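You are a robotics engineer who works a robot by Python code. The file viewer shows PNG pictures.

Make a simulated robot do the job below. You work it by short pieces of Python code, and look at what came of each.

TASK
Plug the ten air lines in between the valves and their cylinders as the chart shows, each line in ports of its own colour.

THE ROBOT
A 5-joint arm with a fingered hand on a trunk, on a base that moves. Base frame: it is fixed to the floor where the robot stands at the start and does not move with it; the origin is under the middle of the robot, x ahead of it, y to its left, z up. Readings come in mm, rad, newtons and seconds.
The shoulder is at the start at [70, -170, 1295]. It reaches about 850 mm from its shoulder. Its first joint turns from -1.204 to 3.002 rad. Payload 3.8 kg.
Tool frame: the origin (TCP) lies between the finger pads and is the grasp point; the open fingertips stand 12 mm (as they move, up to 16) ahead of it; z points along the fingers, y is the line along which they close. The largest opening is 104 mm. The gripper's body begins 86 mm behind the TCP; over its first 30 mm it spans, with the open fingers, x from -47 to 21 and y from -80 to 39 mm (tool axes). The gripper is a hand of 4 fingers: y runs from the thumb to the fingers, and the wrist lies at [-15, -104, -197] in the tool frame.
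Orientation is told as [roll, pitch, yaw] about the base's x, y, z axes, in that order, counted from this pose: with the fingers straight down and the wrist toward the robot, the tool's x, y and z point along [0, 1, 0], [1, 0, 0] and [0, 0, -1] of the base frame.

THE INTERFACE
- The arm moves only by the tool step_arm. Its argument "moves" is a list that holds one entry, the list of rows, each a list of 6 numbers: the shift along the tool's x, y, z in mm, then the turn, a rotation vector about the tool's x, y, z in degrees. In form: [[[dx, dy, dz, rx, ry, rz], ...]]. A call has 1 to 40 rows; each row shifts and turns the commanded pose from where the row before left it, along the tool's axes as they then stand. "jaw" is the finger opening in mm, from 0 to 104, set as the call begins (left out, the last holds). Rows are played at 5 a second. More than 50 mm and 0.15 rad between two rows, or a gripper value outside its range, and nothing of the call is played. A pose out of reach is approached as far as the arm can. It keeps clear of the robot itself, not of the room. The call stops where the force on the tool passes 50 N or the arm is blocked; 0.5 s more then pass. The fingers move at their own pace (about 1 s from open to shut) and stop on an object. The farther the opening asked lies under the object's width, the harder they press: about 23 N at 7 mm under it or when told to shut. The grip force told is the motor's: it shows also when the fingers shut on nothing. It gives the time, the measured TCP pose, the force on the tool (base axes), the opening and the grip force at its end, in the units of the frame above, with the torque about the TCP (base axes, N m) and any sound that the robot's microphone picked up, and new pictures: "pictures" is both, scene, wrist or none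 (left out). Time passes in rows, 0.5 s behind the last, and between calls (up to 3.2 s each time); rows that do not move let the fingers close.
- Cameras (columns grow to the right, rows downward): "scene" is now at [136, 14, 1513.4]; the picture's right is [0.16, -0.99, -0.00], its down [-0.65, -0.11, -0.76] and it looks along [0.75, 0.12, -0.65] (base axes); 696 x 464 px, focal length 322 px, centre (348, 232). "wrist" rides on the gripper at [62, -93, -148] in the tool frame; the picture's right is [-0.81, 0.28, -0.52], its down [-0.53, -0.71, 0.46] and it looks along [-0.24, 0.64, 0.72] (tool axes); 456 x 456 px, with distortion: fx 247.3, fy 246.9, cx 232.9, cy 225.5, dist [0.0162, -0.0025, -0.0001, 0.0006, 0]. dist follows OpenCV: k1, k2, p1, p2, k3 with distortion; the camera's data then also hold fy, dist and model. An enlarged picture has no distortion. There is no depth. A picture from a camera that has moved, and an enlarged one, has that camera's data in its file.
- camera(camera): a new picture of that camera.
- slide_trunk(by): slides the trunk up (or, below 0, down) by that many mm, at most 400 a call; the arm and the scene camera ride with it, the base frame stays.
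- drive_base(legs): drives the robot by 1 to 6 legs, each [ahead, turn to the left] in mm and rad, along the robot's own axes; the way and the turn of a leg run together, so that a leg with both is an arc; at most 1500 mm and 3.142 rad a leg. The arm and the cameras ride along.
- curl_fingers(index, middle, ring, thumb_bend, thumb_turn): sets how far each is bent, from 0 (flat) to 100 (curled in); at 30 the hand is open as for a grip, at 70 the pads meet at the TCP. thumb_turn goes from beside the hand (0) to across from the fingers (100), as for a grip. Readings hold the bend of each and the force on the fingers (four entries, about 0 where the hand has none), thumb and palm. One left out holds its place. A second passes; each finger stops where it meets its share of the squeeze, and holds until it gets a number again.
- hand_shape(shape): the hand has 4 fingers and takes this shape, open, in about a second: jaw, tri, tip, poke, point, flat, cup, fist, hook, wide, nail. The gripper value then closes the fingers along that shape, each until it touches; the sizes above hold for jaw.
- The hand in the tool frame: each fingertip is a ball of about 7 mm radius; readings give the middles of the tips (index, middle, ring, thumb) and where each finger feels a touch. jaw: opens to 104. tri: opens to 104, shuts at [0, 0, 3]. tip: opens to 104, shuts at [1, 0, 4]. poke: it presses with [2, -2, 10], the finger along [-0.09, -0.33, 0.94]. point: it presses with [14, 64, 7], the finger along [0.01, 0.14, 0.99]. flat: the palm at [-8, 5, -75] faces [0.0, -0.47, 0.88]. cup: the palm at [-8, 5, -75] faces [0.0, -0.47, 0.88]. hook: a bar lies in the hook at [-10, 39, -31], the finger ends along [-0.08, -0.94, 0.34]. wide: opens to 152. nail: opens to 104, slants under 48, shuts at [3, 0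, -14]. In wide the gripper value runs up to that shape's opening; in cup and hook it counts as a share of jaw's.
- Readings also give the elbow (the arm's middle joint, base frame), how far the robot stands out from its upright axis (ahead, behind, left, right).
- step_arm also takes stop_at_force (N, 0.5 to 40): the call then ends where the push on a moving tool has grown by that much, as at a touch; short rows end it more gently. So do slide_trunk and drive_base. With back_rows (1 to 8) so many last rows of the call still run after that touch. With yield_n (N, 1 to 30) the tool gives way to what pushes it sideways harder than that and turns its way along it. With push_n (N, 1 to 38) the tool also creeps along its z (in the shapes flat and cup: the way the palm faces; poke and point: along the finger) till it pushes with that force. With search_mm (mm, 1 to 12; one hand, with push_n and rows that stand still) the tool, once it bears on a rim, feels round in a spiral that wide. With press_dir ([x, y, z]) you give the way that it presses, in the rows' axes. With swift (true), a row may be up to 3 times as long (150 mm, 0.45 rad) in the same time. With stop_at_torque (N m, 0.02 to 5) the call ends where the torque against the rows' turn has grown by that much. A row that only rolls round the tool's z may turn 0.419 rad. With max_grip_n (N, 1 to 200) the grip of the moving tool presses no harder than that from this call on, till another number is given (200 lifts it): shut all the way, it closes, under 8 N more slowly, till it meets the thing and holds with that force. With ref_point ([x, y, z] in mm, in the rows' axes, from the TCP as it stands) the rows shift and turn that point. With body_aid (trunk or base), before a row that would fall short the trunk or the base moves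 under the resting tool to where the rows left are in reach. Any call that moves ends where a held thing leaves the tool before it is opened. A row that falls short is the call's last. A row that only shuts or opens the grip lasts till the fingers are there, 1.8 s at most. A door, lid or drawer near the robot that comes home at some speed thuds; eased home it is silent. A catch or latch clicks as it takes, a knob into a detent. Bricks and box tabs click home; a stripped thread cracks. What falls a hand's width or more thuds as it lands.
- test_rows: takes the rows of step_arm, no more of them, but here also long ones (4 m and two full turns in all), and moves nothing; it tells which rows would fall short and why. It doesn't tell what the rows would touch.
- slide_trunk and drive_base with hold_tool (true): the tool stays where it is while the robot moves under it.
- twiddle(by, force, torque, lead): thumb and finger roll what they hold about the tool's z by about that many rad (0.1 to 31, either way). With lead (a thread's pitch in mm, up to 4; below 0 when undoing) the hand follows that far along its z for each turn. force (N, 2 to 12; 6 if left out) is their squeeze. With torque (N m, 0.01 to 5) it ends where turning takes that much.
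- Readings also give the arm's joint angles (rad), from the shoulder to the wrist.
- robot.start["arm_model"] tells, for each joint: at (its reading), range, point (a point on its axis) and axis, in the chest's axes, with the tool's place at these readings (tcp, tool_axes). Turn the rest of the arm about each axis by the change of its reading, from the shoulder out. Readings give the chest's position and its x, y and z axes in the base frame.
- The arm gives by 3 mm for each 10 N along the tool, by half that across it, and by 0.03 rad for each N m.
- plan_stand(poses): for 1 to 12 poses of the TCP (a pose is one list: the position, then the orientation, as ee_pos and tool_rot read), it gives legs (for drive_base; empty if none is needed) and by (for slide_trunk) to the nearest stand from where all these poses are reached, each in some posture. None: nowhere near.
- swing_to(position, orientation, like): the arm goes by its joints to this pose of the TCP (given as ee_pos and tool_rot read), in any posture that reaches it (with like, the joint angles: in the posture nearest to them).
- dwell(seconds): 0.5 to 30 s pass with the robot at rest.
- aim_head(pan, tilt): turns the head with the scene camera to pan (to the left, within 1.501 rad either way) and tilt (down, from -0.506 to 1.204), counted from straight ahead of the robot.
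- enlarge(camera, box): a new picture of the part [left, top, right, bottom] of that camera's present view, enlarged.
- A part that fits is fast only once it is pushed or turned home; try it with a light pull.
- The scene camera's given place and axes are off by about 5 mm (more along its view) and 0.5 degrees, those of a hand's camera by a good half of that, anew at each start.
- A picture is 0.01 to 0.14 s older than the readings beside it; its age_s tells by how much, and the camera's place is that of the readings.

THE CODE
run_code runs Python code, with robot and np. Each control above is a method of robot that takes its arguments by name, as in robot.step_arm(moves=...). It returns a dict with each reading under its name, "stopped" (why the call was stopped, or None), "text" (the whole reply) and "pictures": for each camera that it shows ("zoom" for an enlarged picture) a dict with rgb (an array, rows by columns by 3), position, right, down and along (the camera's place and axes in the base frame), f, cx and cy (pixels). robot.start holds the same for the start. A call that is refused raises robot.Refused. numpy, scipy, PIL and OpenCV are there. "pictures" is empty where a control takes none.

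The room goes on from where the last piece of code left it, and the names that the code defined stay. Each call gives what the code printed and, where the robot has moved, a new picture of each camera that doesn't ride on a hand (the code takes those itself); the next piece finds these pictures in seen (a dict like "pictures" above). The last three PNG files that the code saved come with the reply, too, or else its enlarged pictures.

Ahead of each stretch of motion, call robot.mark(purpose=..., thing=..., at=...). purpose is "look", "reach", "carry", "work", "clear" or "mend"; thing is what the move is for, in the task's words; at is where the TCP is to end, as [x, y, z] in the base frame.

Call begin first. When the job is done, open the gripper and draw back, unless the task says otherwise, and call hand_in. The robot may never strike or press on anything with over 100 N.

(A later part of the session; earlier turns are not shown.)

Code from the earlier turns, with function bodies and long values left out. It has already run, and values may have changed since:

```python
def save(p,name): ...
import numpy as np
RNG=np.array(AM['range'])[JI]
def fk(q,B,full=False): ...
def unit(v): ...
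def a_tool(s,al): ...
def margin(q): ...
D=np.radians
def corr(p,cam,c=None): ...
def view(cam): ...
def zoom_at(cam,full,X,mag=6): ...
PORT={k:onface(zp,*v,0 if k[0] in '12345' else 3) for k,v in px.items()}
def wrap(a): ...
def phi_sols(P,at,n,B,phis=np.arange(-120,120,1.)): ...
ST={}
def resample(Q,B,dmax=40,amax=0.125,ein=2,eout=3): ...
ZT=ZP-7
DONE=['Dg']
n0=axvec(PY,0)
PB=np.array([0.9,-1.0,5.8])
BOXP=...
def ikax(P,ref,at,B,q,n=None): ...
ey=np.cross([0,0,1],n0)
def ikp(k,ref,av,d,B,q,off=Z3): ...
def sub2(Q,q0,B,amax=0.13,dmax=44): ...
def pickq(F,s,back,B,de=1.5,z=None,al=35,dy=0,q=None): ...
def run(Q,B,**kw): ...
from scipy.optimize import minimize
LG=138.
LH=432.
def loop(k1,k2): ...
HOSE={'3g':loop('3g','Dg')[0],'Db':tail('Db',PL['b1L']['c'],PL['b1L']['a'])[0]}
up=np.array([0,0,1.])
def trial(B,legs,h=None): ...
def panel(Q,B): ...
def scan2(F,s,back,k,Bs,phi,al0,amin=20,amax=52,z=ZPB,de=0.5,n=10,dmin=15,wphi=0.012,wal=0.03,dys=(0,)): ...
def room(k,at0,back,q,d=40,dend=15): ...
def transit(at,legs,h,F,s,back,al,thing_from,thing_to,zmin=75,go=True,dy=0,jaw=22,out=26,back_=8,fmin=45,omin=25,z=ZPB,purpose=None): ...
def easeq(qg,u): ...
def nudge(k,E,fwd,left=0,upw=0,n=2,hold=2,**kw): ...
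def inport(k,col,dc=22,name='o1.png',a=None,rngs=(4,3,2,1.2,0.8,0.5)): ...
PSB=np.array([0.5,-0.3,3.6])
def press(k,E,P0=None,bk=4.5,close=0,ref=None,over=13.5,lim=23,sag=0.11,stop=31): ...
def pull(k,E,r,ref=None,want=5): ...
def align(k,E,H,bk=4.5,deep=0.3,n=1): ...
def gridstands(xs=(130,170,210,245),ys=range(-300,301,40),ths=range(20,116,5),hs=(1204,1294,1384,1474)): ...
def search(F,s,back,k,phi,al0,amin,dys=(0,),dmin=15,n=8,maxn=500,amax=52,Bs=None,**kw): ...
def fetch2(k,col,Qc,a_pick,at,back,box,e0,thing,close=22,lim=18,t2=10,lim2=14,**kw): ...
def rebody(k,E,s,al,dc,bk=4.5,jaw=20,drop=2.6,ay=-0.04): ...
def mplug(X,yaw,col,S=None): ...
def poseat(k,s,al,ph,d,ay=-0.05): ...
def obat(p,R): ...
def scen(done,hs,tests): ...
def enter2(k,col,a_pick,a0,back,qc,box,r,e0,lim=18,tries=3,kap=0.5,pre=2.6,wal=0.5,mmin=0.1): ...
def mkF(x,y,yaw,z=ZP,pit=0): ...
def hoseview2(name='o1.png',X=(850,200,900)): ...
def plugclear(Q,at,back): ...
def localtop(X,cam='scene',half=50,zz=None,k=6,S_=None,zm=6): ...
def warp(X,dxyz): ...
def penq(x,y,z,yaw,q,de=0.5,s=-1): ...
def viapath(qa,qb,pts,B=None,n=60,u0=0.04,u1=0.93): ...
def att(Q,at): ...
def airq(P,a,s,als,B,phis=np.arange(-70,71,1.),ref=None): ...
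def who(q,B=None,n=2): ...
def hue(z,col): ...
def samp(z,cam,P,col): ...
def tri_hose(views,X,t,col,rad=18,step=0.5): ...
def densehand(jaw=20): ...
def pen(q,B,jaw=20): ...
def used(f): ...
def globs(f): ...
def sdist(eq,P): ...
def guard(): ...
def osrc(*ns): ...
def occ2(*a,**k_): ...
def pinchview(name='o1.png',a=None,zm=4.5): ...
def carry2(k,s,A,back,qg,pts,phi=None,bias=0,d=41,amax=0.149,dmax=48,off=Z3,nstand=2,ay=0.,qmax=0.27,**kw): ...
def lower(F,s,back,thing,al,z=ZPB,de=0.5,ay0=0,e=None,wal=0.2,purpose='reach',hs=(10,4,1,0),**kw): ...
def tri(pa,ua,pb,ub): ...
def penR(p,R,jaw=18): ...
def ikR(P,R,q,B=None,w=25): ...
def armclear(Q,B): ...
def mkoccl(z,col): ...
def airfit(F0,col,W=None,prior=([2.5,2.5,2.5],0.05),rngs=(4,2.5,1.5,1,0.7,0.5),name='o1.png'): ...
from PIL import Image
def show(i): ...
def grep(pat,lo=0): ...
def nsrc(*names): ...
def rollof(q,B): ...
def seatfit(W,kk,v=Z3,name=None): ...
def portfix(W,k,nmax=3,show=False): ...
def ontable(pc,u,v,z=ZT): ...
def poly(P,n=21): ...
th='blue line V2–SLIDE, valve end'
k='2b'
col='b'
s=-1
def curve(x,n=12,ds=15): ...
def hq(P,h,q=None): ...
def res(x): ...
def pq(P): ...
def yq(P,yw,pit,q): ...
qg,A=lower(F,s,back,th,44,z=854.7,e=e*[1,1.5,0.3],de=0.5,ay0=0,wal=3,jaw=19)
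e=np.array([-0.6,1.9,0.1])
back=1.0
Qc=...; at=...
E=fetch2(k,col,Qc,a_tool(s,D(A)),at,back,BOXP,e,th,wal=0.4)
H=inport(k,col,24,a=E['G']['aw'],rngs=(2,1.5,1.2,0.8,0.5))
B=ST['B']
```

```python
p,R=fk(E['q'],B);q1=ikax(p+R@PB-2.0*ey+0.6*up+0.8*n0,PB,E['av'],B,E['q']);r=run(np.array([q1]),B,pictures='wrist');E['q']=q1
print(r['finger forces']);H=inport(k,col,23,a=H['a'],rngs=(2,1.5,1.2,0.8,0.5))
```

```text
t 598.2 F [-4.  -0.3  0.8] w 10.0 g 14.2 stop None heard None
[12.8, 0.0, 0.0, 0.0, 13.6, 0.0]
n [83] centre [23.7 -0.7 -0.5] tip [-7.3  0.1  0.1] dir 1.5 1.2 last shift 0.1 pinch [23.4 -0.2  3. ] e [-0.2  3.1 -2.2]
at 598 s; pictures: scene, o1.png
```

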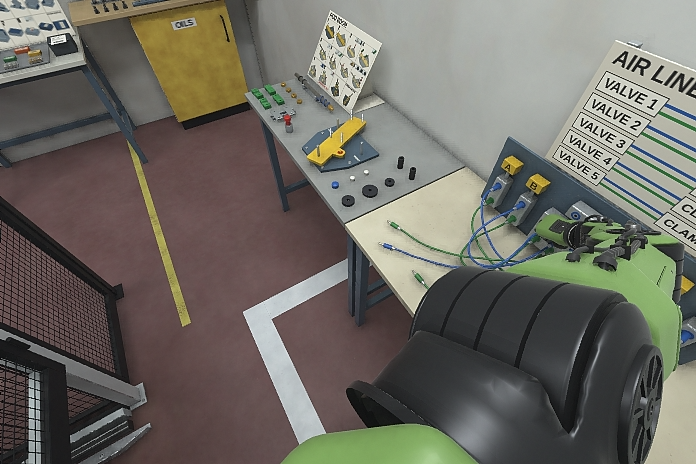

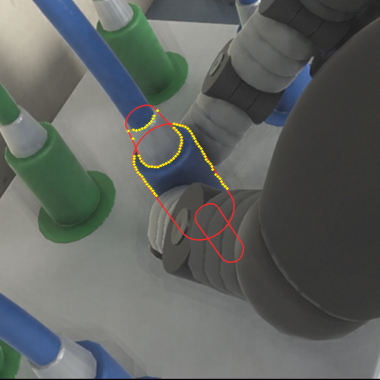

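```python
p,R=fk(E['q'],B);q1=ikax(p+R@PB+3.2*n0+0.3*up,PB,E['av'],B,E['q']);r=run(np.array([q1]),B,pictures='wrist');E['q']=q1
print(r['finger forces']);H=inport(k,col,22,a=H['a'],rngs=(2,1.5,1.2,0.8,0.5))
```

```text
t 598.7 F [-4.9 -1.2  0.3] w 10.0 g 13.5 stop None heard None
[12.7, 0.0, 0.0, 0.0, 13.5, 0.1]
n [85] centre [20.5 -0.7 -0.5] tip [-10.5  -0.3  -0.3] dir 0.8 0.5 last shift 0.0 pinch [21.7 -1.2  4.1] e [-1.7  2.  -1.3]
at 599 s; pictures: scene, o1.png
```

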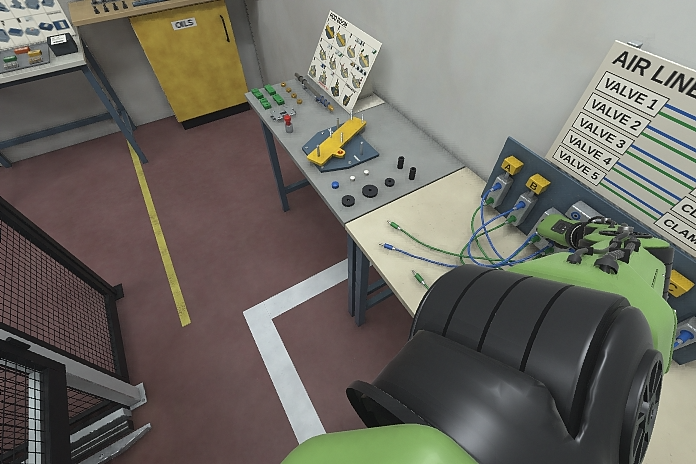

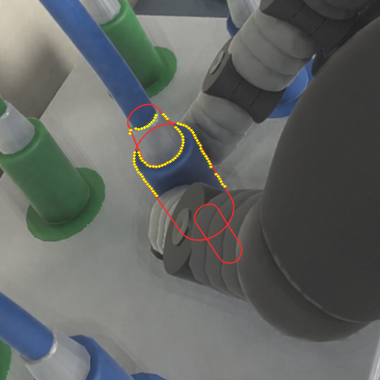

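```python
E['o']=np.array([0.2,-1.9,0.9]);dc=20.7
r=rebody(k,E,-1,42,dc,drop=1.2,ay=0.01,jaw=19)
print(r['finger forces'],r['contact_force'])
H=inport(k,col,dc,a=unit(n0+0.04*up),rngs=(2,1.5,1.2,0.8,0.5))
```

```text
[ 7. 10. 16.] (10, 5)
  t 599.8 F [ 1.2 -0.2  0.5] w 16.8 g 0.0 stop None heard None
[0.0, 0.1, 0.0, 0.0, 0.0, 0.0] [1.2, -0.2, 0.5]
n [73] centre [16.5  0.4 -0.7] tip [-14.5  -0.2   0.8] dir -1.0 2.8 last shift 0.1 pinch [25.9 -2.4  0.2] e [-0.5  0.4  0.5]
at 600 s; pictures: scene, o1.png
```

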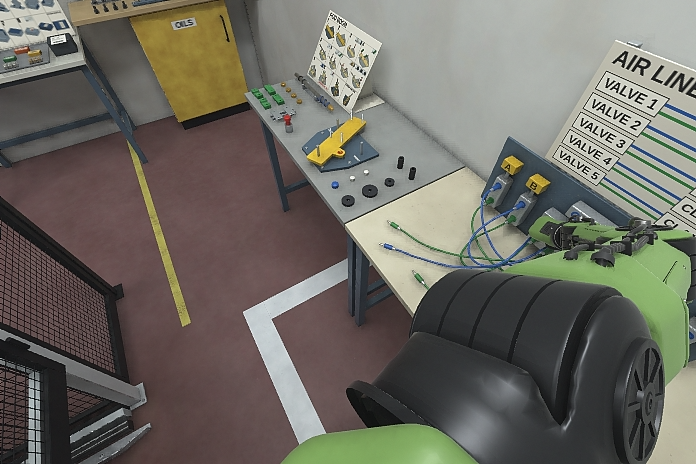

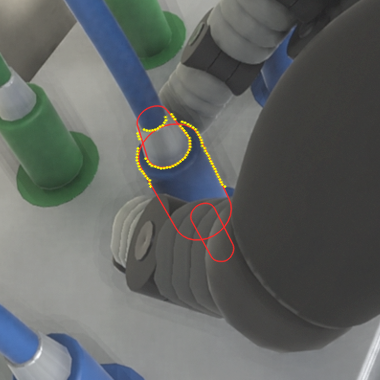

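```python
sh=-0.7*ey+0.7*up;H['c']=PORT[k]-19.3*n0-0.3*up;H['a']=unit(n0+0.02*up);H['e']=H['e']-sh
P0=align(k,E,H,bk=4.3,deep=0.4);print(P0)
r=press(k,E,P0,bk=4.3,close=3,sag=0.06)
if r.get('heard')=='snap': r=pull(k,E,r,want=6)
print(DONE);save(view('wrist'),'w.png')
```

```text
t 600.6 F [-0.1 -0.8 -0.1] w 19.6 g 0.0 stop None heard None
[23.599  0.    -0.386]
  t 604.0 F [-14.7  -2.9   2.1] w 9.8 g 22.9 stop None heard None
   pinch [18.7  0.4 -0.3] [21.9, 0.0, 0.0, 0.1, 25.2, 0.0] margin 0.47 axial 14.9 side(left,up) -2.0 2.1 | moment at hole (left,up) 67 105 | as side force on the tool -4.2 2.7
['Dg', '3g', 'Db', 'Ag', '4g', '3b', '4b', 'Bg', 'Ab', '1g', '1b', 'Bb', '2g']
at 604 s; pictures: scene, w.png
```

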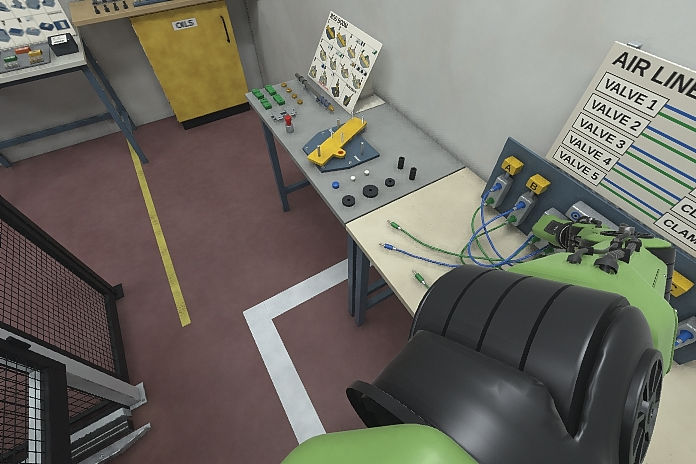

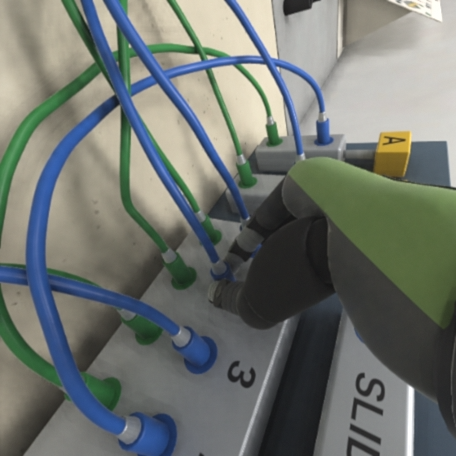

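```python
nsrc('nudge')
H=inport(k,col,17,a=n0.copy(),rngs=(2.5,1.5,1.2,0.8,0.5))
```

```text
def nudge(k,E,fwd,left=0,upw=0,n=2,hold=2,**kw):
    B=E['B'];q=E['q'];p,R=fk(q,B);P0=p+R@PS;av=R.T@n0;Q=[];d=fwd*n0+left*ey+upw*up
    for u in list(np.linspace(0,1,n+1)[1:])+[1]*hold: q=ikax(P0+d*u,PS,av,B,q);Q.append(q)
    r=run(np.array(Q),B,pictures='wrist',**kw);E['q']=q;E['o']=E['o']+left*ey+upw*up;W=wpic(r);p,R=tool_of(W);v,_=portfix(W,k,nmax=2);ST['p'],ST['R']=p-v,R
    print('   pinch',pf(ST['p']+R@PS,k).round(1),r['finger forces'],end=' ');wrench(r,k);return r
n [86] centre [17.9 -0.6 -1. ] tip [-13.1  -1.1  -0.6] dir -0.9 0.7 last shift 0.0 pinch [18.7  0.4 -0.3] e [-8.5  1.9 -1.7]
at 604 s; pictures: o1.png
```

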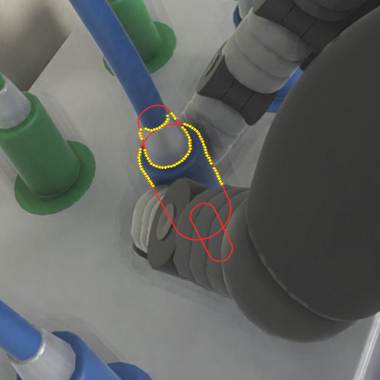

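```python
robot.mark(purpose='work',thing='press the plug home in port '+k,at=(PORT[k]-14*n0).round().tolist())
r=nudge(k,E,3.5,left=-1.8,upw=1.0,n=2,hold=1,stop_at_force=18)
if r.get('heard')=='snap': r=pull(k,E,r,want=6)
print(DONE)
```

```text
t 604.8 F [-15.   -2.1  -0.2] w 9.8 g 22.9 stop None heard snap
   pinch [13.8  0.6 -0. ] [22.4, 0.1, 0.0, 0.0, 23.3, 0.0] axial 15.1 side(left,up) -1.2 -0.2 | moment at hole (left,up) 44 71 | as side force on the tool -3.6 2.2
  t 605.9 F [ 2.3  1.8 -2.5] w 8.9 g 23.6 stop None heard None
['Dg', '3g', 'Db', 'Ag', '4g', '3b', '4b', 'Bg', 'Ab', '1g', '1b', 'Bb', '2g', '2b']
at 606 s; pictures: scene
```

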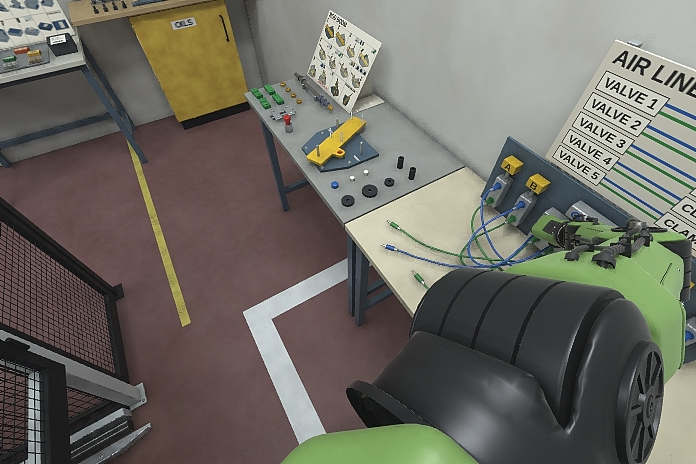

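```python
S=view('scene');z=zoom_at('scene',S,np.array([640,360,860.]),3.2);save(z,'o2.png');pc=corr(z,'scene')
Image.fromarray(localtop((610,400),S_=S,half=130,k=3,zm=3.2)).save('o1.png')
```

```text
at 606 s; pictures: o2.png, o1.png
```

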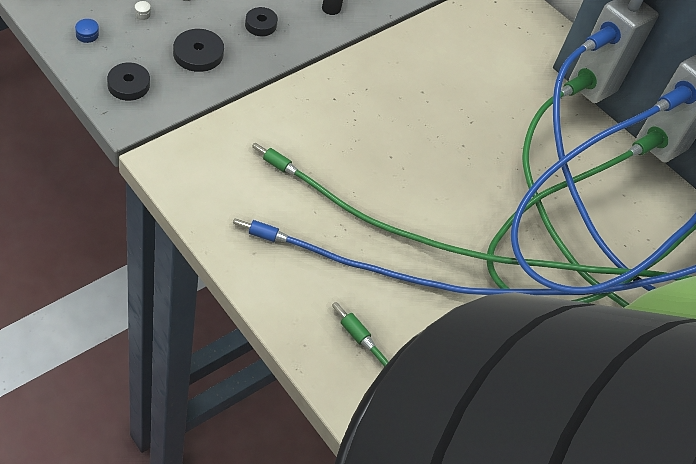

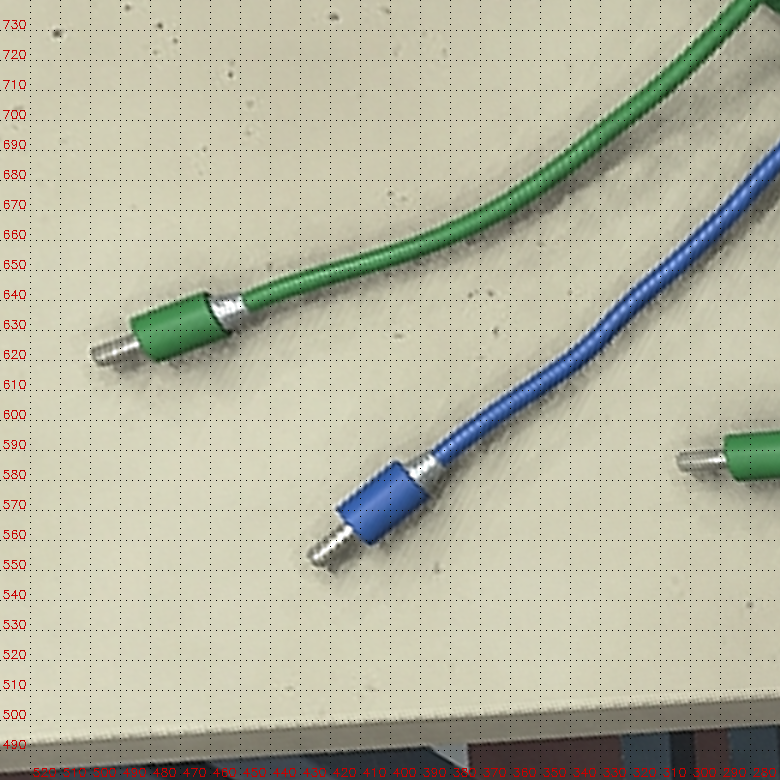

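```python
Fb5L=mplug((572,402),128,'b',S);Fg4L=mplug((631,470),108,'g',S)
HOSE['2g']=poly([(914,154,907),(872,152,897),(822,170,897),(770,212,888),(722,290,868),(665,380,854),(638,448,857)])
HOSE['2b']=poly([(914,154,954),(870,162,944),(810,188,922),(750,225,897),(690,275,868),(630,335,854),(586,384,857)])
nsrc('pick_map','ins_map')
Bs=gridstands(xs=(90,130,170,210,243),ys=range(-300,421,40),ths=range(20,141,6),hs=(1204,1294,1384,1474))
o=search(Fb5L,1,2,'Sb',(25,45),34,29,amax=42,Bs=Bs,dys=(0,),n=14,maxn=400,z=855.5)
```

```text
c [571.4 400.7 856.9] yaw 130.9 pit 2.5 n [151] med [0.13]
c [629.9 467.8 856.9] yaw 111.5 pit 1.5 n [143] med [0.09]
None
None
candidates 428 1
0 1.87 3 [  90. -100.] 98 1294 al 41.1 dy 0 [-0.5  1.2  1.4 -0.1  2.3] (244, 64) phi -14.0 [ 0.4  1.2  0.5 -1.6  2.5] m 0.23 se 0.23 panel 9 (78, 93)
1 1.92 2 [ 90. 300.] 56 1294 al 32.7 dy 0 [-0.8  1.3  1.9  0.   1.9] (248, 78) phi -17.0 [ 0.3  1.1  1.2 -1.7  2.2] m 0.20 se 0.18 panel 9 (77, 92)
2 2.06 3 [ 130. -140.] 104 1294 al 35.1 dy 0 [-0.6  1.2  1.5 -0.3  2.4] (247, 75) phi -17.0 [ 0.4  1.3  0.4 -1.7  2.4] m 0.14 se 0.23 panel 9 (77, 92)
3 2.09 2 [ 90. 420.] 44 1294 al 30.6 dy 0 [-0.9  1.4  1.8  0.2  1.8] (249, 82) phi -11.0 [ 0.5  1.   1.1 -1.5  1.9] m 0.39 se 0.22 panel 9 (79, 93)
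at 606 s; pictures: 1655_zoom.png, 1656_zoom.png
```

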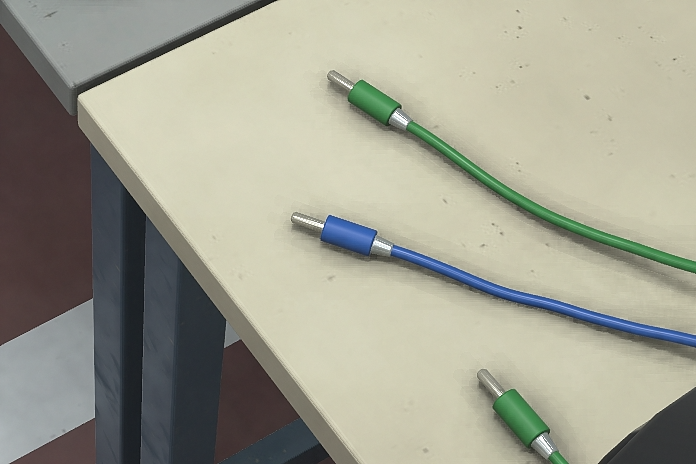

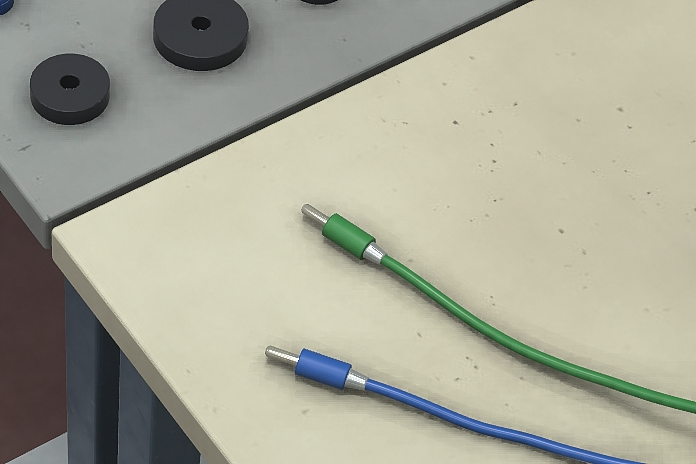

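```python
Bs=gridstands(xs=(50,90,130,170,210,243),ys=range(-300,461,40),ths=range(20,141,6),hs=(1204,1264,1324,1384,1434,1482))
print('blue fwd');ob_=search(Fb5L,1,2,'Sb',(15,45),34,29,amax=42,Bs=Bs,dys=(0,-6,-12),n=10,maxn=500,z=855.5)
print('blue pen');obp=search(Fb5L,-1,1.5,'Sb',(0,60),43,39,amax=48,Bs=Bs,dys=(0,-8),n=5,maxn=300,z=854.5)
print('green fwd');og_=search(Fg4L,1,2,'Sg',(40,25),34,29,amax=42,Bs=Bs,dys=(0,-6),n=10,maxn=500,z=855.5)
```

```text
blue fwd
candidates 1829 7
0 1.01 2 [130. -20.] 98 1434 al 36.1 dy 0 [-0.4  0.8  1.2  0.   1.8] (246, 73) phi -24.0 [ 0.2  1.1  0.4 -1.5  2.6] m 0.31 se 0.25 panel 9 (76, 90)
1 1.02 2 [ 170. -100.] 86 1482 al 29.4 dy -12 [ 0.1  0.3  1.  -0.3  1.3] (259, 83) phi 3.0 [ 0.5  0.9  0.6 -1.5  2.6] m 0.32 se 0.22 panel 9 (80, 96)
2 1.03 3 [ 170. -100.] 104 1434 al 37.5 dy 0 [-0.3  0.7  1.2 -0.1  1.9] (246, 71) phi -24.0 [ 0.2  1.   0.4 -1.6  2.7] m 0.23 se 0.23 panel 9 (76, 91)
3 1.05 3 [ 170. -140.] 92 1482 al 31.9 dy -12 [ 0.2  0.4  0.8 -0.2  1.4] (258, 80) phi 3.0 [ 0.5  0.9  0.4 -1.4  2.7] m 0.30 se 0.25 panel 9 (80, 96)
4 1.07 2 [ 210. -260.] 92 1384 al 33.8 dy -12 [ 0.4  0.4  0.9 -0.5  1.3] (258, 78) phi 15.0 [ 0.7  0.9  0.7 -1.7  2.7] m 0.18 se 0.18 panel 9 (77, 93)
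5 1.07 2 [210. -60.] 68 1482 al 30.4 dy -12 [ 0.2  0.1  1.  -0.4  0.9] (259, 82) phi 18.0 [ 0.4  0.7  1.2 -1.7  2.6] m 0.25 se 0.17 panel 9 (77, 93)
6 1.07 2 [170. -60.] 86 1482 al 31.6 dy -12 [-0.   0.4  1.1 -0.3  1.4] (258, 80) phi -3.0 [ 0.3  0.9  0.7 -1.6  2.6] m 0.26 se 0.20 panel 9 (80, 94)
7 1.10 3 [170. -20.] 98 1482 al 38.3 dy 0 [-0.3  0.6  1.1  0.1  1.7] (246, 70) phi -24.0 [ 0.   1.   0.6 -1.6  2.7] m 0.24 se 0.21 panel 9 (75, 90)
8 1.11 3 [ 170. -140.] 86 1482 al 29.1 dy -12 [ 0.3  0.3  0.8 -0.3  1.2] (259, 84) phi 9.0 [ 0.6  0.8  0.5 -1.4  2.6] m 0.35 se 0.25 panel 9 (79, 95)
9 1.15 2 [ 170. -220.] 80 1384 al 29.0 dy -12 [ 0.5  0.2  0.9 -0.6  1.1] (259, 84) phi 24.0 [ 0.9  0.8  0.7 -1.5  2.6] m 0.29 se 0.23 panel 9 (75, 91)
blue pen
candidates 129 3
green fwd
candidates 2318 5
0 1.31 2 [130. -20.] 56 1434 al 36.0 dy -6 [ 0.6  0.   0.5 -0.2  0.9] (213, 99) phi 18.0 [ 0.5  0.7  1.1 -1.5  2.5] m 0.39 se 0.19 panel 9 (78, 93)
1 1.33 2 [130.  20.] 50 1434 al 33.4 dy -6 [ 0.5 -0.   0.7 -0.3  0.8] (213, 103) phi 18.0 [ 0.5  0.7  1.1 -1.5  2.4] m 0.41 se 0.20 panel 9 (78, 92)
2 1.34 2 [ 170. -100.] 62 1384 al 36.2 dy 0 [ 0.6  0.   0.6 -0.4  0.9] (207, 96) phi 18.0 [ 0.5  0.7  1.3 -1.8  2.6] m 0.14 se 0.16 panel 9 (78, 93)
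3 1.34 2 [170. -60.] 56 1384 al 34.7 dy 0 [ 0.5 -0.1  0.8 -0.5  0.8] (208, 100) phi 18.0 [ 0.5  0.7  1.4 -1.8  2.5] m 0.15 se 0.16 panel 9 (78, 92)
4 1.34 3 [130. -60.] 56 1384 al 30.4 dy 0 [ 0.7 -0.   0.6 -0.4  0.8] (209, 106) phi 18.0 [ 0.7  0.7  1.1 -1.6  2.3] m 0.24 se 0.20 panel 9 (78, 92)
5 1.36 2 [130.  20.] 50 1384 al 33.6 dy -6 [ 0.4 -0.   1.  -0.6  0.8] (213, 102) phi 18.0 [ 0.6  0.7  1.2 -1.6  2.3] m 0.27 se 0.19 panel 9 (78, 93)
6 1.38 2 [170. -20.] 56 1434 al 40.7 dy -6 [ 0.4 -0.   0.7 -0.2  1. ] (212, 92) phi 21.0 [ 0.3  0.7  1.4 -1.6  2.6] m 0.31 se 0.16 panel 9 (78, 91)
7 1.46 3 [130. -60.] 56 1384 al 39.2 dy -6 [ 0.6 -0.   0.6 -0.3  1. ] (212, 94) phi 24.0 [ 0.5  0.7  1.2 -1.6  2.5] m 0.31 se 0.18 panel 9 (77, 91)
8 1.55 3 [ 90. -20.] 50 1384 al 32.8 dy -6 [ 0.7 -0.   0.5 -0.4  0.8] (213, 103) phi 24.0 [ 0.8  0.6  0.9 -1.4  2.3] m 0.42 se 0.25 panel 9 (76, 91)
9 1.58 3 [ 90. -20.] 50 1324 al 33.1 dy -6 [ 0.6 -0.   0.9 -0.7  0.8] (213, 103) phi 24.0 [ 0.8  0.7  1.  -1.6  2.2] m 0.28 se 0.23 panel 9 (76, 91)
at 606 s; pictures: none, as the robot has not moved
```

```python
def ptrans(u,Ts):
    for a_,b_ in zip(Ts[:-1],Ts[1:]): u=u-(b_@u)/(1+a_@b_)*(a_+b_)
    return u
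def rodT(P0,t0,u0,P1,t1,u1,init,tw0=0.,gj=0.75,Lg=None,L=None,N=20,k1=3.0):
    """clamped at both ends, with twist; t1 points along the hose toward the plug. Gives points, twist, moment on the far plug (EI/mm)"""
    Lg=LG if Lg is None else Lg;L=LH if L is None else L;ds=L/N;zt=ZT+3;T0=np.diff(init,axis=0);T0/=np.linalg.norm(T0,axis=1)[:,None];last=[tw0]
    def twist(T):
        u=ptrans(u0,np.r_[[t0],T,[t1]]);a_=np.arctan2(np.cross(u,u1)@t1,u@u1);return tw0+wrap(a_-tw0)
    def f(x):
        V=x.reshape(N,3);nv=np.linalg.norm(V,axis=1)[:,None];T=V/nv;X=P0+np.cumsum(T,0)*ds;d=np.diff(T,axis=0)
        E=(d**2).sum()/2+((T[0]-t0)**2).sum()+((T[-1]-t1)**2).sum();G=np.zeros_like(T);G[1:]+=d;G[:-1]-=d;G[0]+=2*(T[0]-t0);G[-1]+=2*(T[-1]-t1)
        tw=twist(T);Te=np.r_[[t0],T,[t1]];kb=2*np.cross(Te[:-1],Te[1:])/(1+(Te[:-1]*Te[1:]).sum(1))[:,None]
        E+=gj*tw*tw/2/N;G+=SG*gj*tw/N*(kb[:-1]+kb[1:])/2
        gX=np.zeros_like(X);w=ds*ds/Lg**3;E+=w*(X[:,2]-zt).sum();gX[:,2]+=w;pe=np.clip(zt-X[:,2],0,None);E+=0.002*(pe**2).sum();gX[:,2]-=0.004*pe
        e_=X[-1]-P1;E+=0.001*k1*e_@e_;gX[-1]+=0.002*k1*e_;G+=np.cumsum(gX[::-1],0)[::-1]*ds
        G=(G-T*(G*T).sum(1)[:,None])/nv;return E+0.05*((nv-1)**2).sum(),(G+0.1*(nv-1)*T).ravel()
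    if tw0 is None: return f
    x=minimize(f,T0.ravel(),jac=True,method='L-BFGS-B',options=dict(maxiter=600,ftol=1e-12,gtol=1e-7)).x.reshape(N,3);T=x/np.linalg.norm(x,axis=1)[:,None];tw=twist(T)
    X=np.r_[[P0],P0+np.cumsum(T,0)*ds];rodT.f=f;rodT.x=x
    return X,tw,np.cross(t1,T[-1])*2/ds-gj*tw/L*t1,-(X[-1]-P1)*-0.002*k1/ds
SG=1
X0=loop('2b','Sb')[0];X,tw,M,Fe=rodT(PORT['2b']-36*n0,-n0,up,PORT['Sb']-36*n0,n0,ey,X0,1.0)
x=rodT.x.ravel()+np.random.randn(60)*0.02;E0,G0=rodT.f(x);dx=np.random.randn(60)*1e-6;print(rodT.f(x+dx)[0]-E0,G0@dx)
SG=-1;E0,G0=rodT.f(x);print(G0@dx)
```

```text
-1.8824060628030992e-06 -1.882613093469376e-06
-1.9949733139616306e-06
at 606 s; pictures: none, as the robot has not moved
```

```python
SG=1
def simcarry(k0,F,Q,Bx,at_,back,gj=0.75,every=1,X=None):
    P0=PORT[k0]-36*n0;X=poly(HOSE[k0],21) if X is None else X;p,R=fk(Q[0],Bx);a_=R@at_;u1t=R.T@unit(up-a_*a_[2]);T=np.diff(X,axis=0);T/=np.linalg.norm(T,axis=1)[:,None]
    u0=ptrans(R@u1t,np.r_[[a_],T[::-1],[-n0]]);tw=0;o=[];Xs=[]
    for i,q in enumerate(Q):
        p,R=fk(q,Bx);a_=R@at_;c=p+R@(PB+back*at_);X,tw,M,Fe=rodT(P0,-n0,u0,c-23*a_,a_,R@u1t,X,tw,gj)
        Mp=M+np.cross(-(23-back)*a_,-Fe);y=R[:,1];z=np.cross(a_,y);o.append((Mp@y,Mp@a_,Mp@z,np.degrees(tw)/1000));Xs.append(X)
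    o=np.array(o)*1000
    for nm,c_ in zip(('pivot','roll ','yaw  ','twist'),o.T): print('   ',nm,c_[::every].round().astype(int).tolist())
    return Xs
def plan_carry(c,F,s,back,pts,k,z=855.5,**kw):
    _,lab,B1,A_,q,ph,qb,m,se,pc_,ob,dy=c;at_=a_tool(s,D(A_));qi=ikp(k,PB+back*at_,at_,41,B1,qb);p,R=fk(q,B1)
    Qd=viapath(q,qi,[p+R@PB+[0,0,13]+unit(np.array(pts[0])-p)*4]+list(pts),B=B1,**kw);return np.r_[[q],sub2(resample(Qd,B1,dmax=46,amax=0.147,ein=2,eout=2),q,B1,amax=0.149,dmax=49.5)],at_,B1
ptsb=[(620,400,915),(720,345,985),(835,225,1040)]
for i in (0,1,4,5,9):
    Q_,at_,B1=plan_carry(ob_[i],Fb5L,1,2,ptsb,'Sb',u0=0,u1=1);print(i,'phi',ob_[i][5],'rows',len(Q_))
    for gj in (0.75,0): Xs=simcarry('2b',Fb5L,Q_,B1,at_,2,gj);print('      ',Xs[-1][::4].round().astype(int).tolist())
```

```text
0 phi -24.0 rows 21
    pivot [-1, 0, 2, 4, 6, 7, 7, 7, 7, 7, 7, 6, 6, 6, 5, 4, 4, 3, 2, 1, 1]
    roll  [0, 0, 0, 0, 0, 0, 0, 1, 1, 2, 2, 3, 3, 3, 4, 4, 5, 5, 5, 5, 5]
    yaw   [0, 0, 0, 1, 1, 2, 3, 3, 4, 4, 5, 5, 5, 5, 5, 5, 5, 5, 5, 5, 5]
    twist [3, 4, 6, 6, 3, -5, -15, -27, -40, -54, -68, -83, -97, -111, -126, -139, -152, -161, -168, -172, -175]
       [[914, 154, 954], [835, 131, 930], [752, 129, 922], [732, 164, 988], [801, 167, 1036], [885, 158, 1048]]
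    pivot [-1, 0, 2, 4, 6, 7, 7, 7, 7, 6, 6, 6, 5, 5, 4, 3, 3, 2, 1, 1, 1]
    roll  [0, 0, 0, 0, 0, 0, 0, 0, 0, 0, 0, 0, 0, 0, 0, 0, 0, 0, 0, 0, 0]
    yaw   [0, 0, 0, 0, 1, 2, 3, 4, 4, 5, 5, 5, 5, 5, 5, 5, 4, 3, 2, 1, 1]
    twist [4, 4, 6, 7, 3, -5, -16, -29, -43, -59, -75, -92, -110, -128, -146, -164, -180, -193, -203, -210, -215]
       [[914, 154, 954], [834, 148, 925], [750, 145, 921], [730, 149, 996], [800, 154, 1042], [885, 158, 1049]]
1 phi 3.0 rows 18
    pivot [-1, -1, 1, 3, 5, 6, 7, 7, 7, 7, 7, 7, 7, 6, 5, 4, 3, 3]
    roll  [0, 0, 0, 0, 0, 0, 0, 1, 1, 2, 2, 3, 3, 4, 4, 4, 5, 5]
    yaw   [-3, -3, -3, -1, -1, 0, 0, 1, 1, 1, 1, 1, 2, 2, 3, 3, 3, 4]
    twist [2, 2, 4, 5, 2, -4, -14, -26, -39, -54, -69, -85, -101, -117, -131, -144, -150, -153]
       [[914, 154, 954], [835, 133, 929], [752, 131, 921], [731, 162, 990], [800, 165, 1038], [885, 158, 1048]]
    pivot [-1, -1, 1, 3, 5, 6, 7, 7, 7, 7, 7, 6, 6, 5, 4, 2, 1, 1]
    roll  [0, 0, 0, 0, 0, 0, 0, 0, 0, 0, 0, 0, 0, 0, 0, 0, 0, 0]
    yaw   [-3, -3, -3, -1, -1, 0, 1, 1, 1, 1, 2, 2, 2, 2, 2, 1, 1, 0]
    twist [2, 2, 4, 5, 2, -5, -15, -28, -43, -60, -78, -97, -117, -137, -156, -173, -182, -187]
       [[914, 154, 954], [834, 148, 925], [750, 145, 921], [730, 149, 996], [800, 154, 1042], [885, 158, 1049]]
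4 phi 15.0 rows 17
    pivot [-1, 0, 1, 3, 5, 6, 7, 7, 7, 7, 7, 7, 6, 5, 4, 4, 3]
    roll  [0, 0, 0, 0, 0, 0, 0, 1, 1, 2, 2, 3, 3, 4, 4, 4, 4]
    yaw   [-3, -3, -3, -1, 0, 0, 0, 0, 0, 0, 1, 1, 1, 2, 2, 2, 3]
    twist [2, 2, 4, 6, 4, -3, -12, -24, -38, -53, -68, -85, -101, -116, -130, -138, -142]
       [[914, 154, 954], [834, 135, 929], [752, 132, 921], [731, 161, 991], [800, 164, 1038], [885, 158, 1048]]
    pivot [-1, -1, 1, 3, 5, 6, 7, 7, 7, 7, 6, 6, 5, 4, 3, 2, 1]
    roll  [0, 0, 0, 0, 0, 0, 0, 0, 0, 0, 0, 0, 0, 0, 0, 0, 0]
    yaw   [-3, -3, -3, -1, -1, 0, 0, 1, 1, 1, 1, 1, 1, 1, 1, 0, 0]
    twist [2, 2, 4, 6, 4, -3, -13, -26, -42, -59, -79, -99, -119, -139, -156, -168, -173]
       [[914, 154, 954], [834, 148, 925], [750, 145, 921], [730, 149, 996], [800, 154, 1042], [885, 158, 1049]]
5 phi 18.0 rows 18
    pivot [-1, -1, 1, 3, 5, 6, 6, 7, 7, 7, 7, 7, 7, 6, 5, 4, 4, 3]
    roll  [0, 0, 0, 0, 0, 0, 0, 0, 1, 1, 2, 2, 3, 3, 4, 4, 4, 4]
    yaw   [-3, -3, -2, -1, 0, 0, 0, 0, 0, 0, 0, 0, 0, 1, 1, 2, 2, 2]
    twist [2, 2, 5, 8, 8, 4, -4, -14, -27, -40, -55, -71, -86, -101, -116, -128, -136, -139]
       [[914, 154, 954], [834, 135, 928], [752, 133, 921], [731, 161, 991], [800, 164, 1038], [885, 158, 1048]]
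    pivot [-1, -1, 1, 3, 5, 6, 6, 7, 7, 7, 7, 6, 6, 5, 4, 3, 2, 1]
    roll  [0, 0, 0, 0, 0, 0, 0, 0, 0, 0, 0, 0, 0, 0, 0, 0, 0, 0]
    yaw   [-3, -3, -2, -1, 0, 0, 0, 0, 1, 1, 0, 0, 1, 1, 1, 1, 0, 0]
    twist [2, 2, 5, 8, 8, 4, -4, -15, -29, -45, -63, -82, -101, -120, -138, -154, -164, -169]
       [[914, 154, 954], [834, 148, 925], [750, 145, 921], [730, 149, 996], [800, 154, 1042], [885, 158, 1049]]
9 phi 24.0 rows 17
    pivot [-1, -1, 1, 3, 4, 5, 6, 7, 7, 7, 7, 6, 6, 5, 4, 4, 3]
    roll  [0, 0, 0, 0, 0, 0, 0, 1, 1, 1, 2, 2, 3, 3, 4, 4, 4]
    yaw   [-3, -3, -3, -1, -1, 0, 0, 0, 0, 0, 0, 0, 0, 1, 1, 2, 2]
    twist [2, 2, 4, 7, 6, 1, -7, -18, -31, -45, -61, -77, -93, -108, -122, -131, -134]
       [[914, 154, 954], [834, 135, 928], [752, 133, 921], [731, 160, 991], [800, 164, 1039], [885, 158, 1048]]
    pivot [-1, -1, 1, 3, 4, 5, 6, 6, 7, 6, 6, 6, 5, 4, 3, 2, 1]
    roll  [0, 0, 0, 0, 0, 0, 0, 0, 0, 0, 0, 0, 0, 0, 0, 0, 0]
    yaw   [-3, -3, -3, -2, -1, 0, 0, 0, 0, 0, 0, 1, 1, 1, 1, 0, 0]
    twist [2, 2, 4, 7, 6, 1, -8, -20, -34, -51, -70, -90, -110, -130, -148, -159, -164]
       [[914, 154, 954], [834, 148, 925], [750, 145, 921], [730, 149, 996], [800, 154, 1042], [885, 158, 1049]]
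at 606 s; pictures: none, as the robot has not moved
```

```python
Fg5L=mplug((585,272),93,'g',S);Fb4L=mkF(637,190,90)
Bs=gridstands(xs=(110,130,150,170),ys=range(-100,21,20),ths=range(44,105,3),hs=(1434,1473))
print('blue');ob_=search(Fb5L,1,2,'Sb',(-5,27),34,30,amax=38,Bs=Bs,dys=(0,-4,-8),n=8,maxn=700,z=855.5)
print('green');og_=search(Fg4L,1,2,'Sg',(30,24),34,30,amax=38,Bs=Bs,dys=(0,-3,-6),n=8,maxn=700,z=855.5)
Bs=gridstands(xs=(90,130,170,210,243),ys=range(-300,221,40),ths=range(20,101,5),hs=(1264,1324,1384,1434,1473))
print('5g');o5=search(Fg5L,1,2,'5g',(36,12),34,30,amax=38,Bs=Bs,dys=(0,-4),n=8,maxn=400,z=855.5)
```

```text
c [587.3 272.  857. ] yaw 95.5 pit 2.1 n [153] med [0.09]
blue
candidates 321 1
0 0.65 2 [150. -40.] 98 1473 al 34.0 dy -4 [-0.3  0.6  1.1 -0.1  1.7] (251, 77) phi -17.0 [ 0.3  1.   0.3 -1.4  2.6] m 0.28 se 0.27 panel 9 (77, 92)
1 0.67 2 [ 170. -100.] 98 1473 al 31.8 dy -8 [-0.1  0.5  1.1 -0.2  1.6] (255, 80) phi -11.0 [ 0.4  1.   0.3 -1.4  2.6] m 0.29 se 0.25 panel 9 (79, 93)
2 0.67 2 [150. -60.] 101 1434 al 36.5 dy 0 [-0.4  0.7  1.2 -0.   1.9] (246, 72) phi -23.0 [ 0.2  1.   0.4 -1.5  2.6] m 0.26 se 0.24 panel 9 (76, 90)
3 0.75 2 [170. -60.] 98 1473 al 36.3 dy -4 [-0.2  0.6  1.1 -0.1  1.7] (250, 73) phi -20.0 [ 0.2  1.   0.5 -1.6  2.7] m 0.26 se 0.21 panel 9 (77, 91)
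4 0.76 2 [130. -20.] 98 1434 al 36.1 dy 0 [-0.4  0.8  1.2  0.   1.8] (246, 73) phi -23.0 [ 0.2  1.1  0.4 -1.5  2.6] m 0.31 se 0.25 panel 9 (76, 90)
5 0.77 3 [170. -20.] 98 1473 al 34.1 dy 0 [-0.4  0.6  1.2 -0.   1.7] (247, 76) phi -26.0 [ 0.1  1.   0.5 -1.6  2.6] m 0.23 se 0.22 panel 9 (75, 90)
6 0.78 3 [ 170. -100.] 104 1434 al 37.5 dy 0 [-0.3  0.7  1.2 -0.1  1.9] (246, 71) phi -23.0 [ 0.2  1.   0.4 -1.6  2.7] m 0.23 se 0.23 panel 9 (76, 91)
7 0.80 2 [150. -40.] 101 1473 al 36.6 dy 0 [-0.3  0.7  1.   0.1  1.8] (246, 72) phi -20.0 [ 0.2  1.   0.2 -1.4  2.7] m 0.20 se 0.29 panel 9 (76, 91)
green
candidates 686 2
0 0.92 2 [170. -40.] 56 1434 al 33.1 dy 0 [ 0.6 -0.   0.6 -0.3  0.8] (208, 102) phi 18.0 [ 0.4  0.7  1.3 -1.7  2.5] m 0.26 se 0.17 panel 9 (78, 93)
1 0.98 2 [170. -20.] 62 1473 al 31.3 dy 0 [ 0.5  0.1  0.5 -0.2  0.9] (209, 105) phi 9.0 [ 0.3  0.8  1.2 -1.6  2.5] m 0.29 se 0.17 panel 9 (81, 94)
2 1.00 2 [150. -20.] 53 1434 al 34.0 dy -3 [ 0.6 -0.   0.5 -0.3  0.8] (210, 101) phi 21.0 [ 0.5  0.7  1.2 -1.6  2.4] m 0.34 se 0.18 panel 9 (78, 92)
3 1.00 2 [170.   0.] 56 1473 al 34.4 dy -3 [ 0.5 -0.   0.5 -0.1  0.9] (210, 101) phi 15.0 [ 0.3  0.7  1.2 -1.5  2.5] m 0.37 se 0.17 panel 9 (79, 93)
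4 1.01 2 [170. -60.] 62 1434 al 33.7 dy 0 [ 0.6  0.   0.6 -0.3  0.9] (208, 101) phi 12.0 [ 0.4  0.8  1.2 -1.7  2.5] m 0.22 se 0.17 panel 9 (80, 94)
5 1.02 2 [170. -20.] 62 1473 al 36.0 dy -3 [ 0.5  0.1  0.5 -0.1  1. ] (210, 98) phi 12.0 [ 0.2  0.8  1.2 -1.6  2.6] m 0.33 se 0.17 panel 9 (80, 94)
6 1.02 2 [170.   0.] 59 1473 al 34.5 dy -3 [ 0.4  0.   0.6 -0.2  0.9] (210, 101) phi 12.0 [ 0.3  0.8  1.2 -1.6  2.6] m 0.34 se 0.17 panel 9 (80, 94)
7 1.03 2 [150. -40.] 59 1434 al 34.9 dy -3 [ 0.6  0.   0.5 -0.2  0.9] (210, 100) phi 15.0 [ 0.4  0.7  1.2 -1.6  2.5] m 0.30 se 0.18 panel 9 (79, 93)
5g
candidates 864 1
0 1.06 2 [170.  20.] 45 1434 al 37.0 dy 0 [-0.2 -0.   1.5 -0.5  0.9] (274, 58) phi 30.0 [ 0.4  0.5  0.9 -1.   2.5] m 0.43 se 0.22 panel 9 (17, 19)
1 1.07 2 [170.  20.] 45 1473 al 37.0 dy 0 [-0.1 -0.   1.4 -0.3  0.9] (274, 58) phi 30.0 [ 0.4  0.5  0.7 -0.8  2.5] m 0.43 se 0.29 panel 9 (19, 21)
2 1.07 2 [210.  60.] 45 1473 al 36.8 dy 0 [-0.3 -0.   1.5 -0.3  0.9] (274, 58) phi 27.0 [ 0.2  0.5  1.  -1.   2.6] m 0.36 se 0.19 panel 9 (16, 17)
3 1.12 2 [130. -20.] 45 1384 al 37.3 dy 0 [-0.1 -0.   1.6 -0.6  0.9] (274, 58) phi 30.0 [ 0.6  0.5  0.8 -1.1  2.4] m 0.50 se 0.26 panel 9 (18, 21)
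4 1.14 2 [170.  20.] 45 1384 al 37.1 dy 0 [-0.2 -0.   1.8 -0.6  0.9] (274, 58) phi 27.0 [ 0.3  0.6  1.1 -1.2  2.5] m 0.45 se 0.19 panel 9 (15, 16)
5 1.17 2 [130. -20.] 45 1324 al 37.4 dy 0 [-0.1 -0.   1.8 -0.8  0.9] (274, 58) phi 27.0 [ 0.5  0.6  1.  -1.3  2.4] m 0.53 se 0.22 panel 9 (17, 18)
6 1.21 2 [130.  20.] 40 1434 al 32.0 dy 0 [-0.1 -0.1  1.5 -0.6  0.8] (274, 58) phi 30.0 [ 0.7  0.5  0.4 -0.7  2.3] m 0.40 se 0.32 panel 9 (20, 26)
7 1.24 2 [210. 100.] 40 1473 al 35.7 dy -4 [-0.3 -0.   1.5 -0.3  0.9] (276, 60) phi 27.0 [ 0.3  0.5  1.  -1.   2.5] m 0.47 se 0.20 panel 9 (15, 17)
at 606 s; pictures: 1657_zoom.png
```

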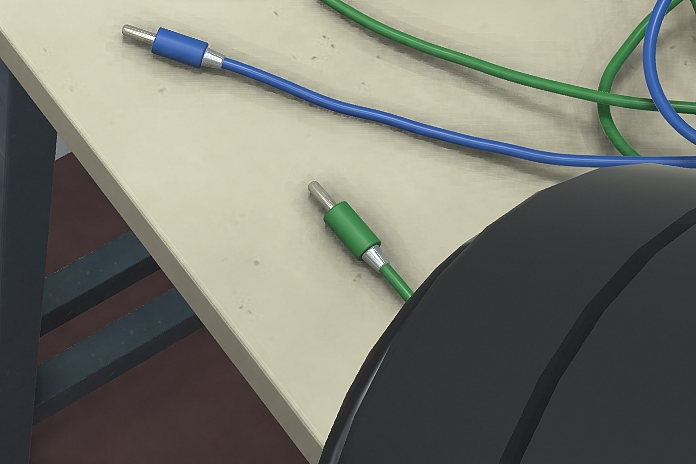

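```python
B=ST['B'];Bs=[((l,t),trial(B,[[l,D(t)]],B[3]),0.) for l in range(80,161,10) for t in range(-20,-5,2)]
ob_=scan2(Fb5L,1,2,'Sb',Bs,(-5,27),34,amin=32,amax=37,n=8,z=855.5,dys=(0,-3,-6))
```

```text
0 0.33 (140, -12) [149. -24.] 97 1473 al 34.9 dy -3 [-0.3  0.6  1.1 -0.   1.7] (250, 75) phi -20.0 [ 0.2  1.   0.4 -1.4  2.6] m 0.33 se 0.25 panel 9 (76, 91)
1 0.36 (80, -10) [161. -83.] 99 1473 al 34.7 dy -6 [-0.2  0.6  1.1 -0.1  1.7] (252, 76) phi -14.0 [ 0.3  1.   0.3 -1.4  2.7] m 0.28 se 0.26 panel 9 (78, 93)
2 0.38 (130, -14) [153. -33.] 95 1473 al 33.5 dy -6 [-0.3  0.6  1.2 -0.1  1.7] (253, 78) phi -17.0 [ 0.2  1.   0.5 -1.5  2.6] m 0.31 se 0.23 panel 9 (77, 92)
3 0.40 (100, -12) [158. -63.] 97 1473 al 36.6 dy -6 [-0.2  0.6  1.1 -0.1  1.7] (252, 73) phi -14.0 [ 0.2  1.   0.5 -1.5  2.7] m 0.28 se 0.23 panel 9 (77, 92)
4 0.53 (120, -10) [151. -44.] 99 1473 al 33.2 dy -3 [-0.3  0.6  1.1 -0.1  1.7] (251, 78) phi -17.0 [ 0.3  1.   0.2 -1.4  2.6] m 0.20 se 0.29 panel 9 (77, 92)
5 0.66 (150, -10) [144. -15.] 99 1473 al 33.1 dy 0 [-0.4  0.7  1.1  0.   1.7] (248, 78) phi -20.0 [ 0.3  1.   0.2 -1.3  2.6] m 0.15 se 0.31 panel 9 (76, 91)
at 606 s; pictures: none, as the robot has not moved
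```

```python
legs=[[138.,float(D(-12.3))]];th0=th;th='blue line V2–SLIDE, slide end'
transit(E['av'],legs,B[3],Fb5L,1,2,34,th0,th,jaw=22,z=855.5,go=False,zmin=80,omin=30,out=28,back_=12,dy=-3)
```

```text
waypoint [-0.98  1.26  1.25  0.11  1.12] [[722.0, 231.0, 947.0], [748.0, 238.0, 947.0], [762.0, 241.0, 947.0]] min table/face/hose 82 155 30
rows 11 
 table [93, 96, 102, 115, 125, 112, 104, 94, 87, 84, 82] 
 face [9, 11, 13, 19, 35, 67, 100, 132, 160, 171, 177] 
 plugs [-3, -3, 0, 11, 26, 14, 23, 27, 32, 38, 40] 
 elbow 471.0 every row is in reach
at 606 s; pictures: scene
```

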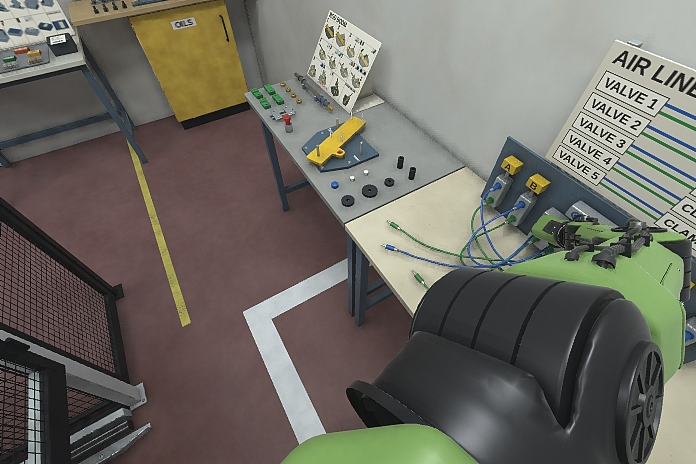

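```python
r=transit(E['av'],legs,B[3],Fb5L,1,2,34,th0,th,jaw=22,z=855.5,go=True,zmin=80,omin=30,out=28,back_=12,dy=-3)
B=ST['B'];k='Sb';col='b';s=1;back=2
S=view('scene');save(zoom_at('scene',S,np.array([640,360,860.]),3.2),'o2.png')
o=scan2(Fb5L,1,2,'Sb',[(0,B,0.)],(-5,27),34,amin=25,amax=42,n=8,z=855.5,dys=(0,-2,-4,-6))
```

```text
waypoint [-0.98  1.26  1.25  0.11  1.12] [[722.0, 231.0, 947.0], [748.0, 238.0, 947.0], [762.0, 241.0, 947.0]] min table/face/hose 82 155 30
rows 11 
 table [93, 96, 102, 115, 125, 112, 104, 94, 87, 84, 82] 
 face [9, 11, 13, 19, 35, 67, 100, 132, 160, 171, 177] 
 plugs [-3, -3, 0, 11, 26, 14, 23, 27, 32, 38, 40] 
 elbow 471.0 every row is in reach
  t 609.7 F [-0.1 -0.2 -0.1] w 22.3 g 0.0 stop None heard None
[0.0, 0.1, 0.1, 0.2, 0.0, 0.0]
  t 611.5 F [ 0.4 -1.   0.7] w 22.3 g 0.1 stop None heard None
   sync: meas-cmd [ 0.1  0.7 -1. ] [-3.  1. -0.]
[148.3 -23.8] 97.0 1473.4
at 611 s; pictures: scene, o2.png
```

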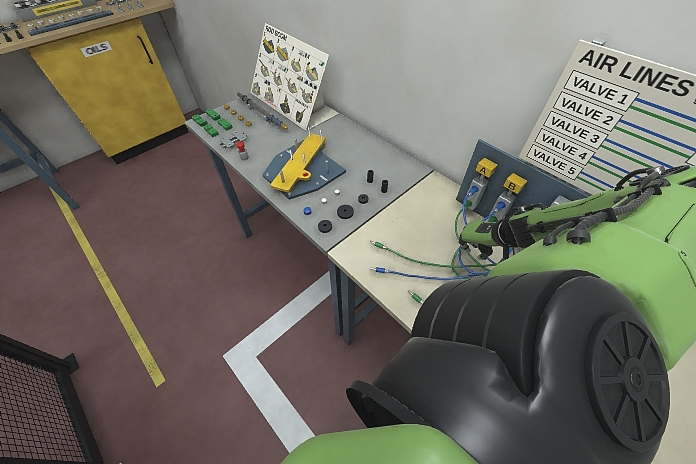

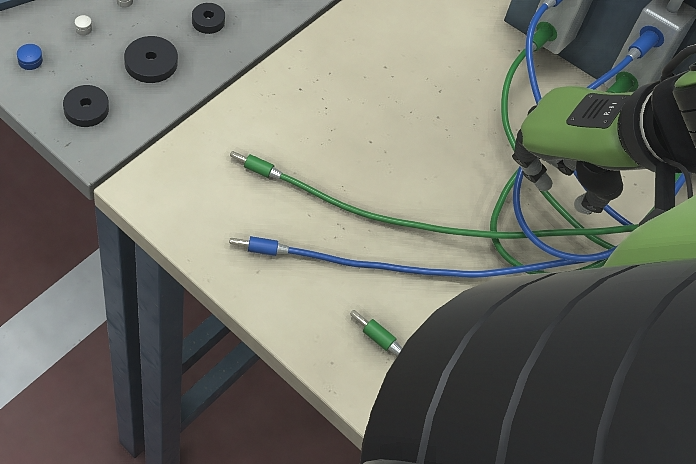

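```python
Fb5L=mplug((571,401),131,'b',S)
for dy in (0,-2,-4,-6,-9): print(dy,[(x[0],x[1].round(2)) for x in pickq(Fb5L,1,2,B,0.5,855.5,34,dy)])
for al in (26,30,33,36,39):
    at_=a_tool(1,D(al))
    for ph,q in phi_sols(PORT[k]-35*n0,at_,n0,B):
        qa=ikp(k,PB,at_,47,B,q);qb=ikp(k,PB,at_,15,B,qa);print(al,ph,qa.round(2),qb.round(2),round(margin(qa),2),round(margin(qb),2))
print(RNG.round(2).tolist())
```

```text
c [571.9 400.8 856.9] yaw 130.3 pit 1.6 n [144] med [0.09]
0 []
-2 [(np.float64(46.3), array([-0.27,  0.59,  0.91,  0.29,  1.77]))]
-4 [(np.float64(28.4), array([-0.33,  0.62,  1.22, -0.24,  1.65]))]
-6 [(np.float64(15.2), array([-0.28,  0.61,  1.33, -0.59,  1.5 ]))]
-9 []
30 -20.0 [ 0.15  0.97  0.5  -1.63  2.58] [ 0.33  1.01  0.23 -1.37  2.54] 0.37 0.2
30 101.0 [ 2.95  2.23  0.34 -1.38  1.18] [ 2.84  2.19  0.15 -1.15  1.24] 0.02 0.12
33 -21.0 [ 0.09  0.96  0.57 -1.65  2.64] [ 0.25  1.    0.33 -1.42  2.61] 0.35 0.29
36 -21.0 [ 0.04  0.96  0.63 -1.67  2.69] [ 0.17  0.99  0.41 -1.45  2.67] 0.31 0.34
39 -21.0 [-0.01  0.96  0.69 -1.68  2.75] [ 0.11  0.98  0.49 -1.48  2.73] 0.25 0.27
[[-1.15, 2.97], [-0.4, 2.57], [0.03, 2.51], [-2.01, 2.01], [-3.0, 3.0]]
at 611 s; pictures: 1673_zoom.png
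```

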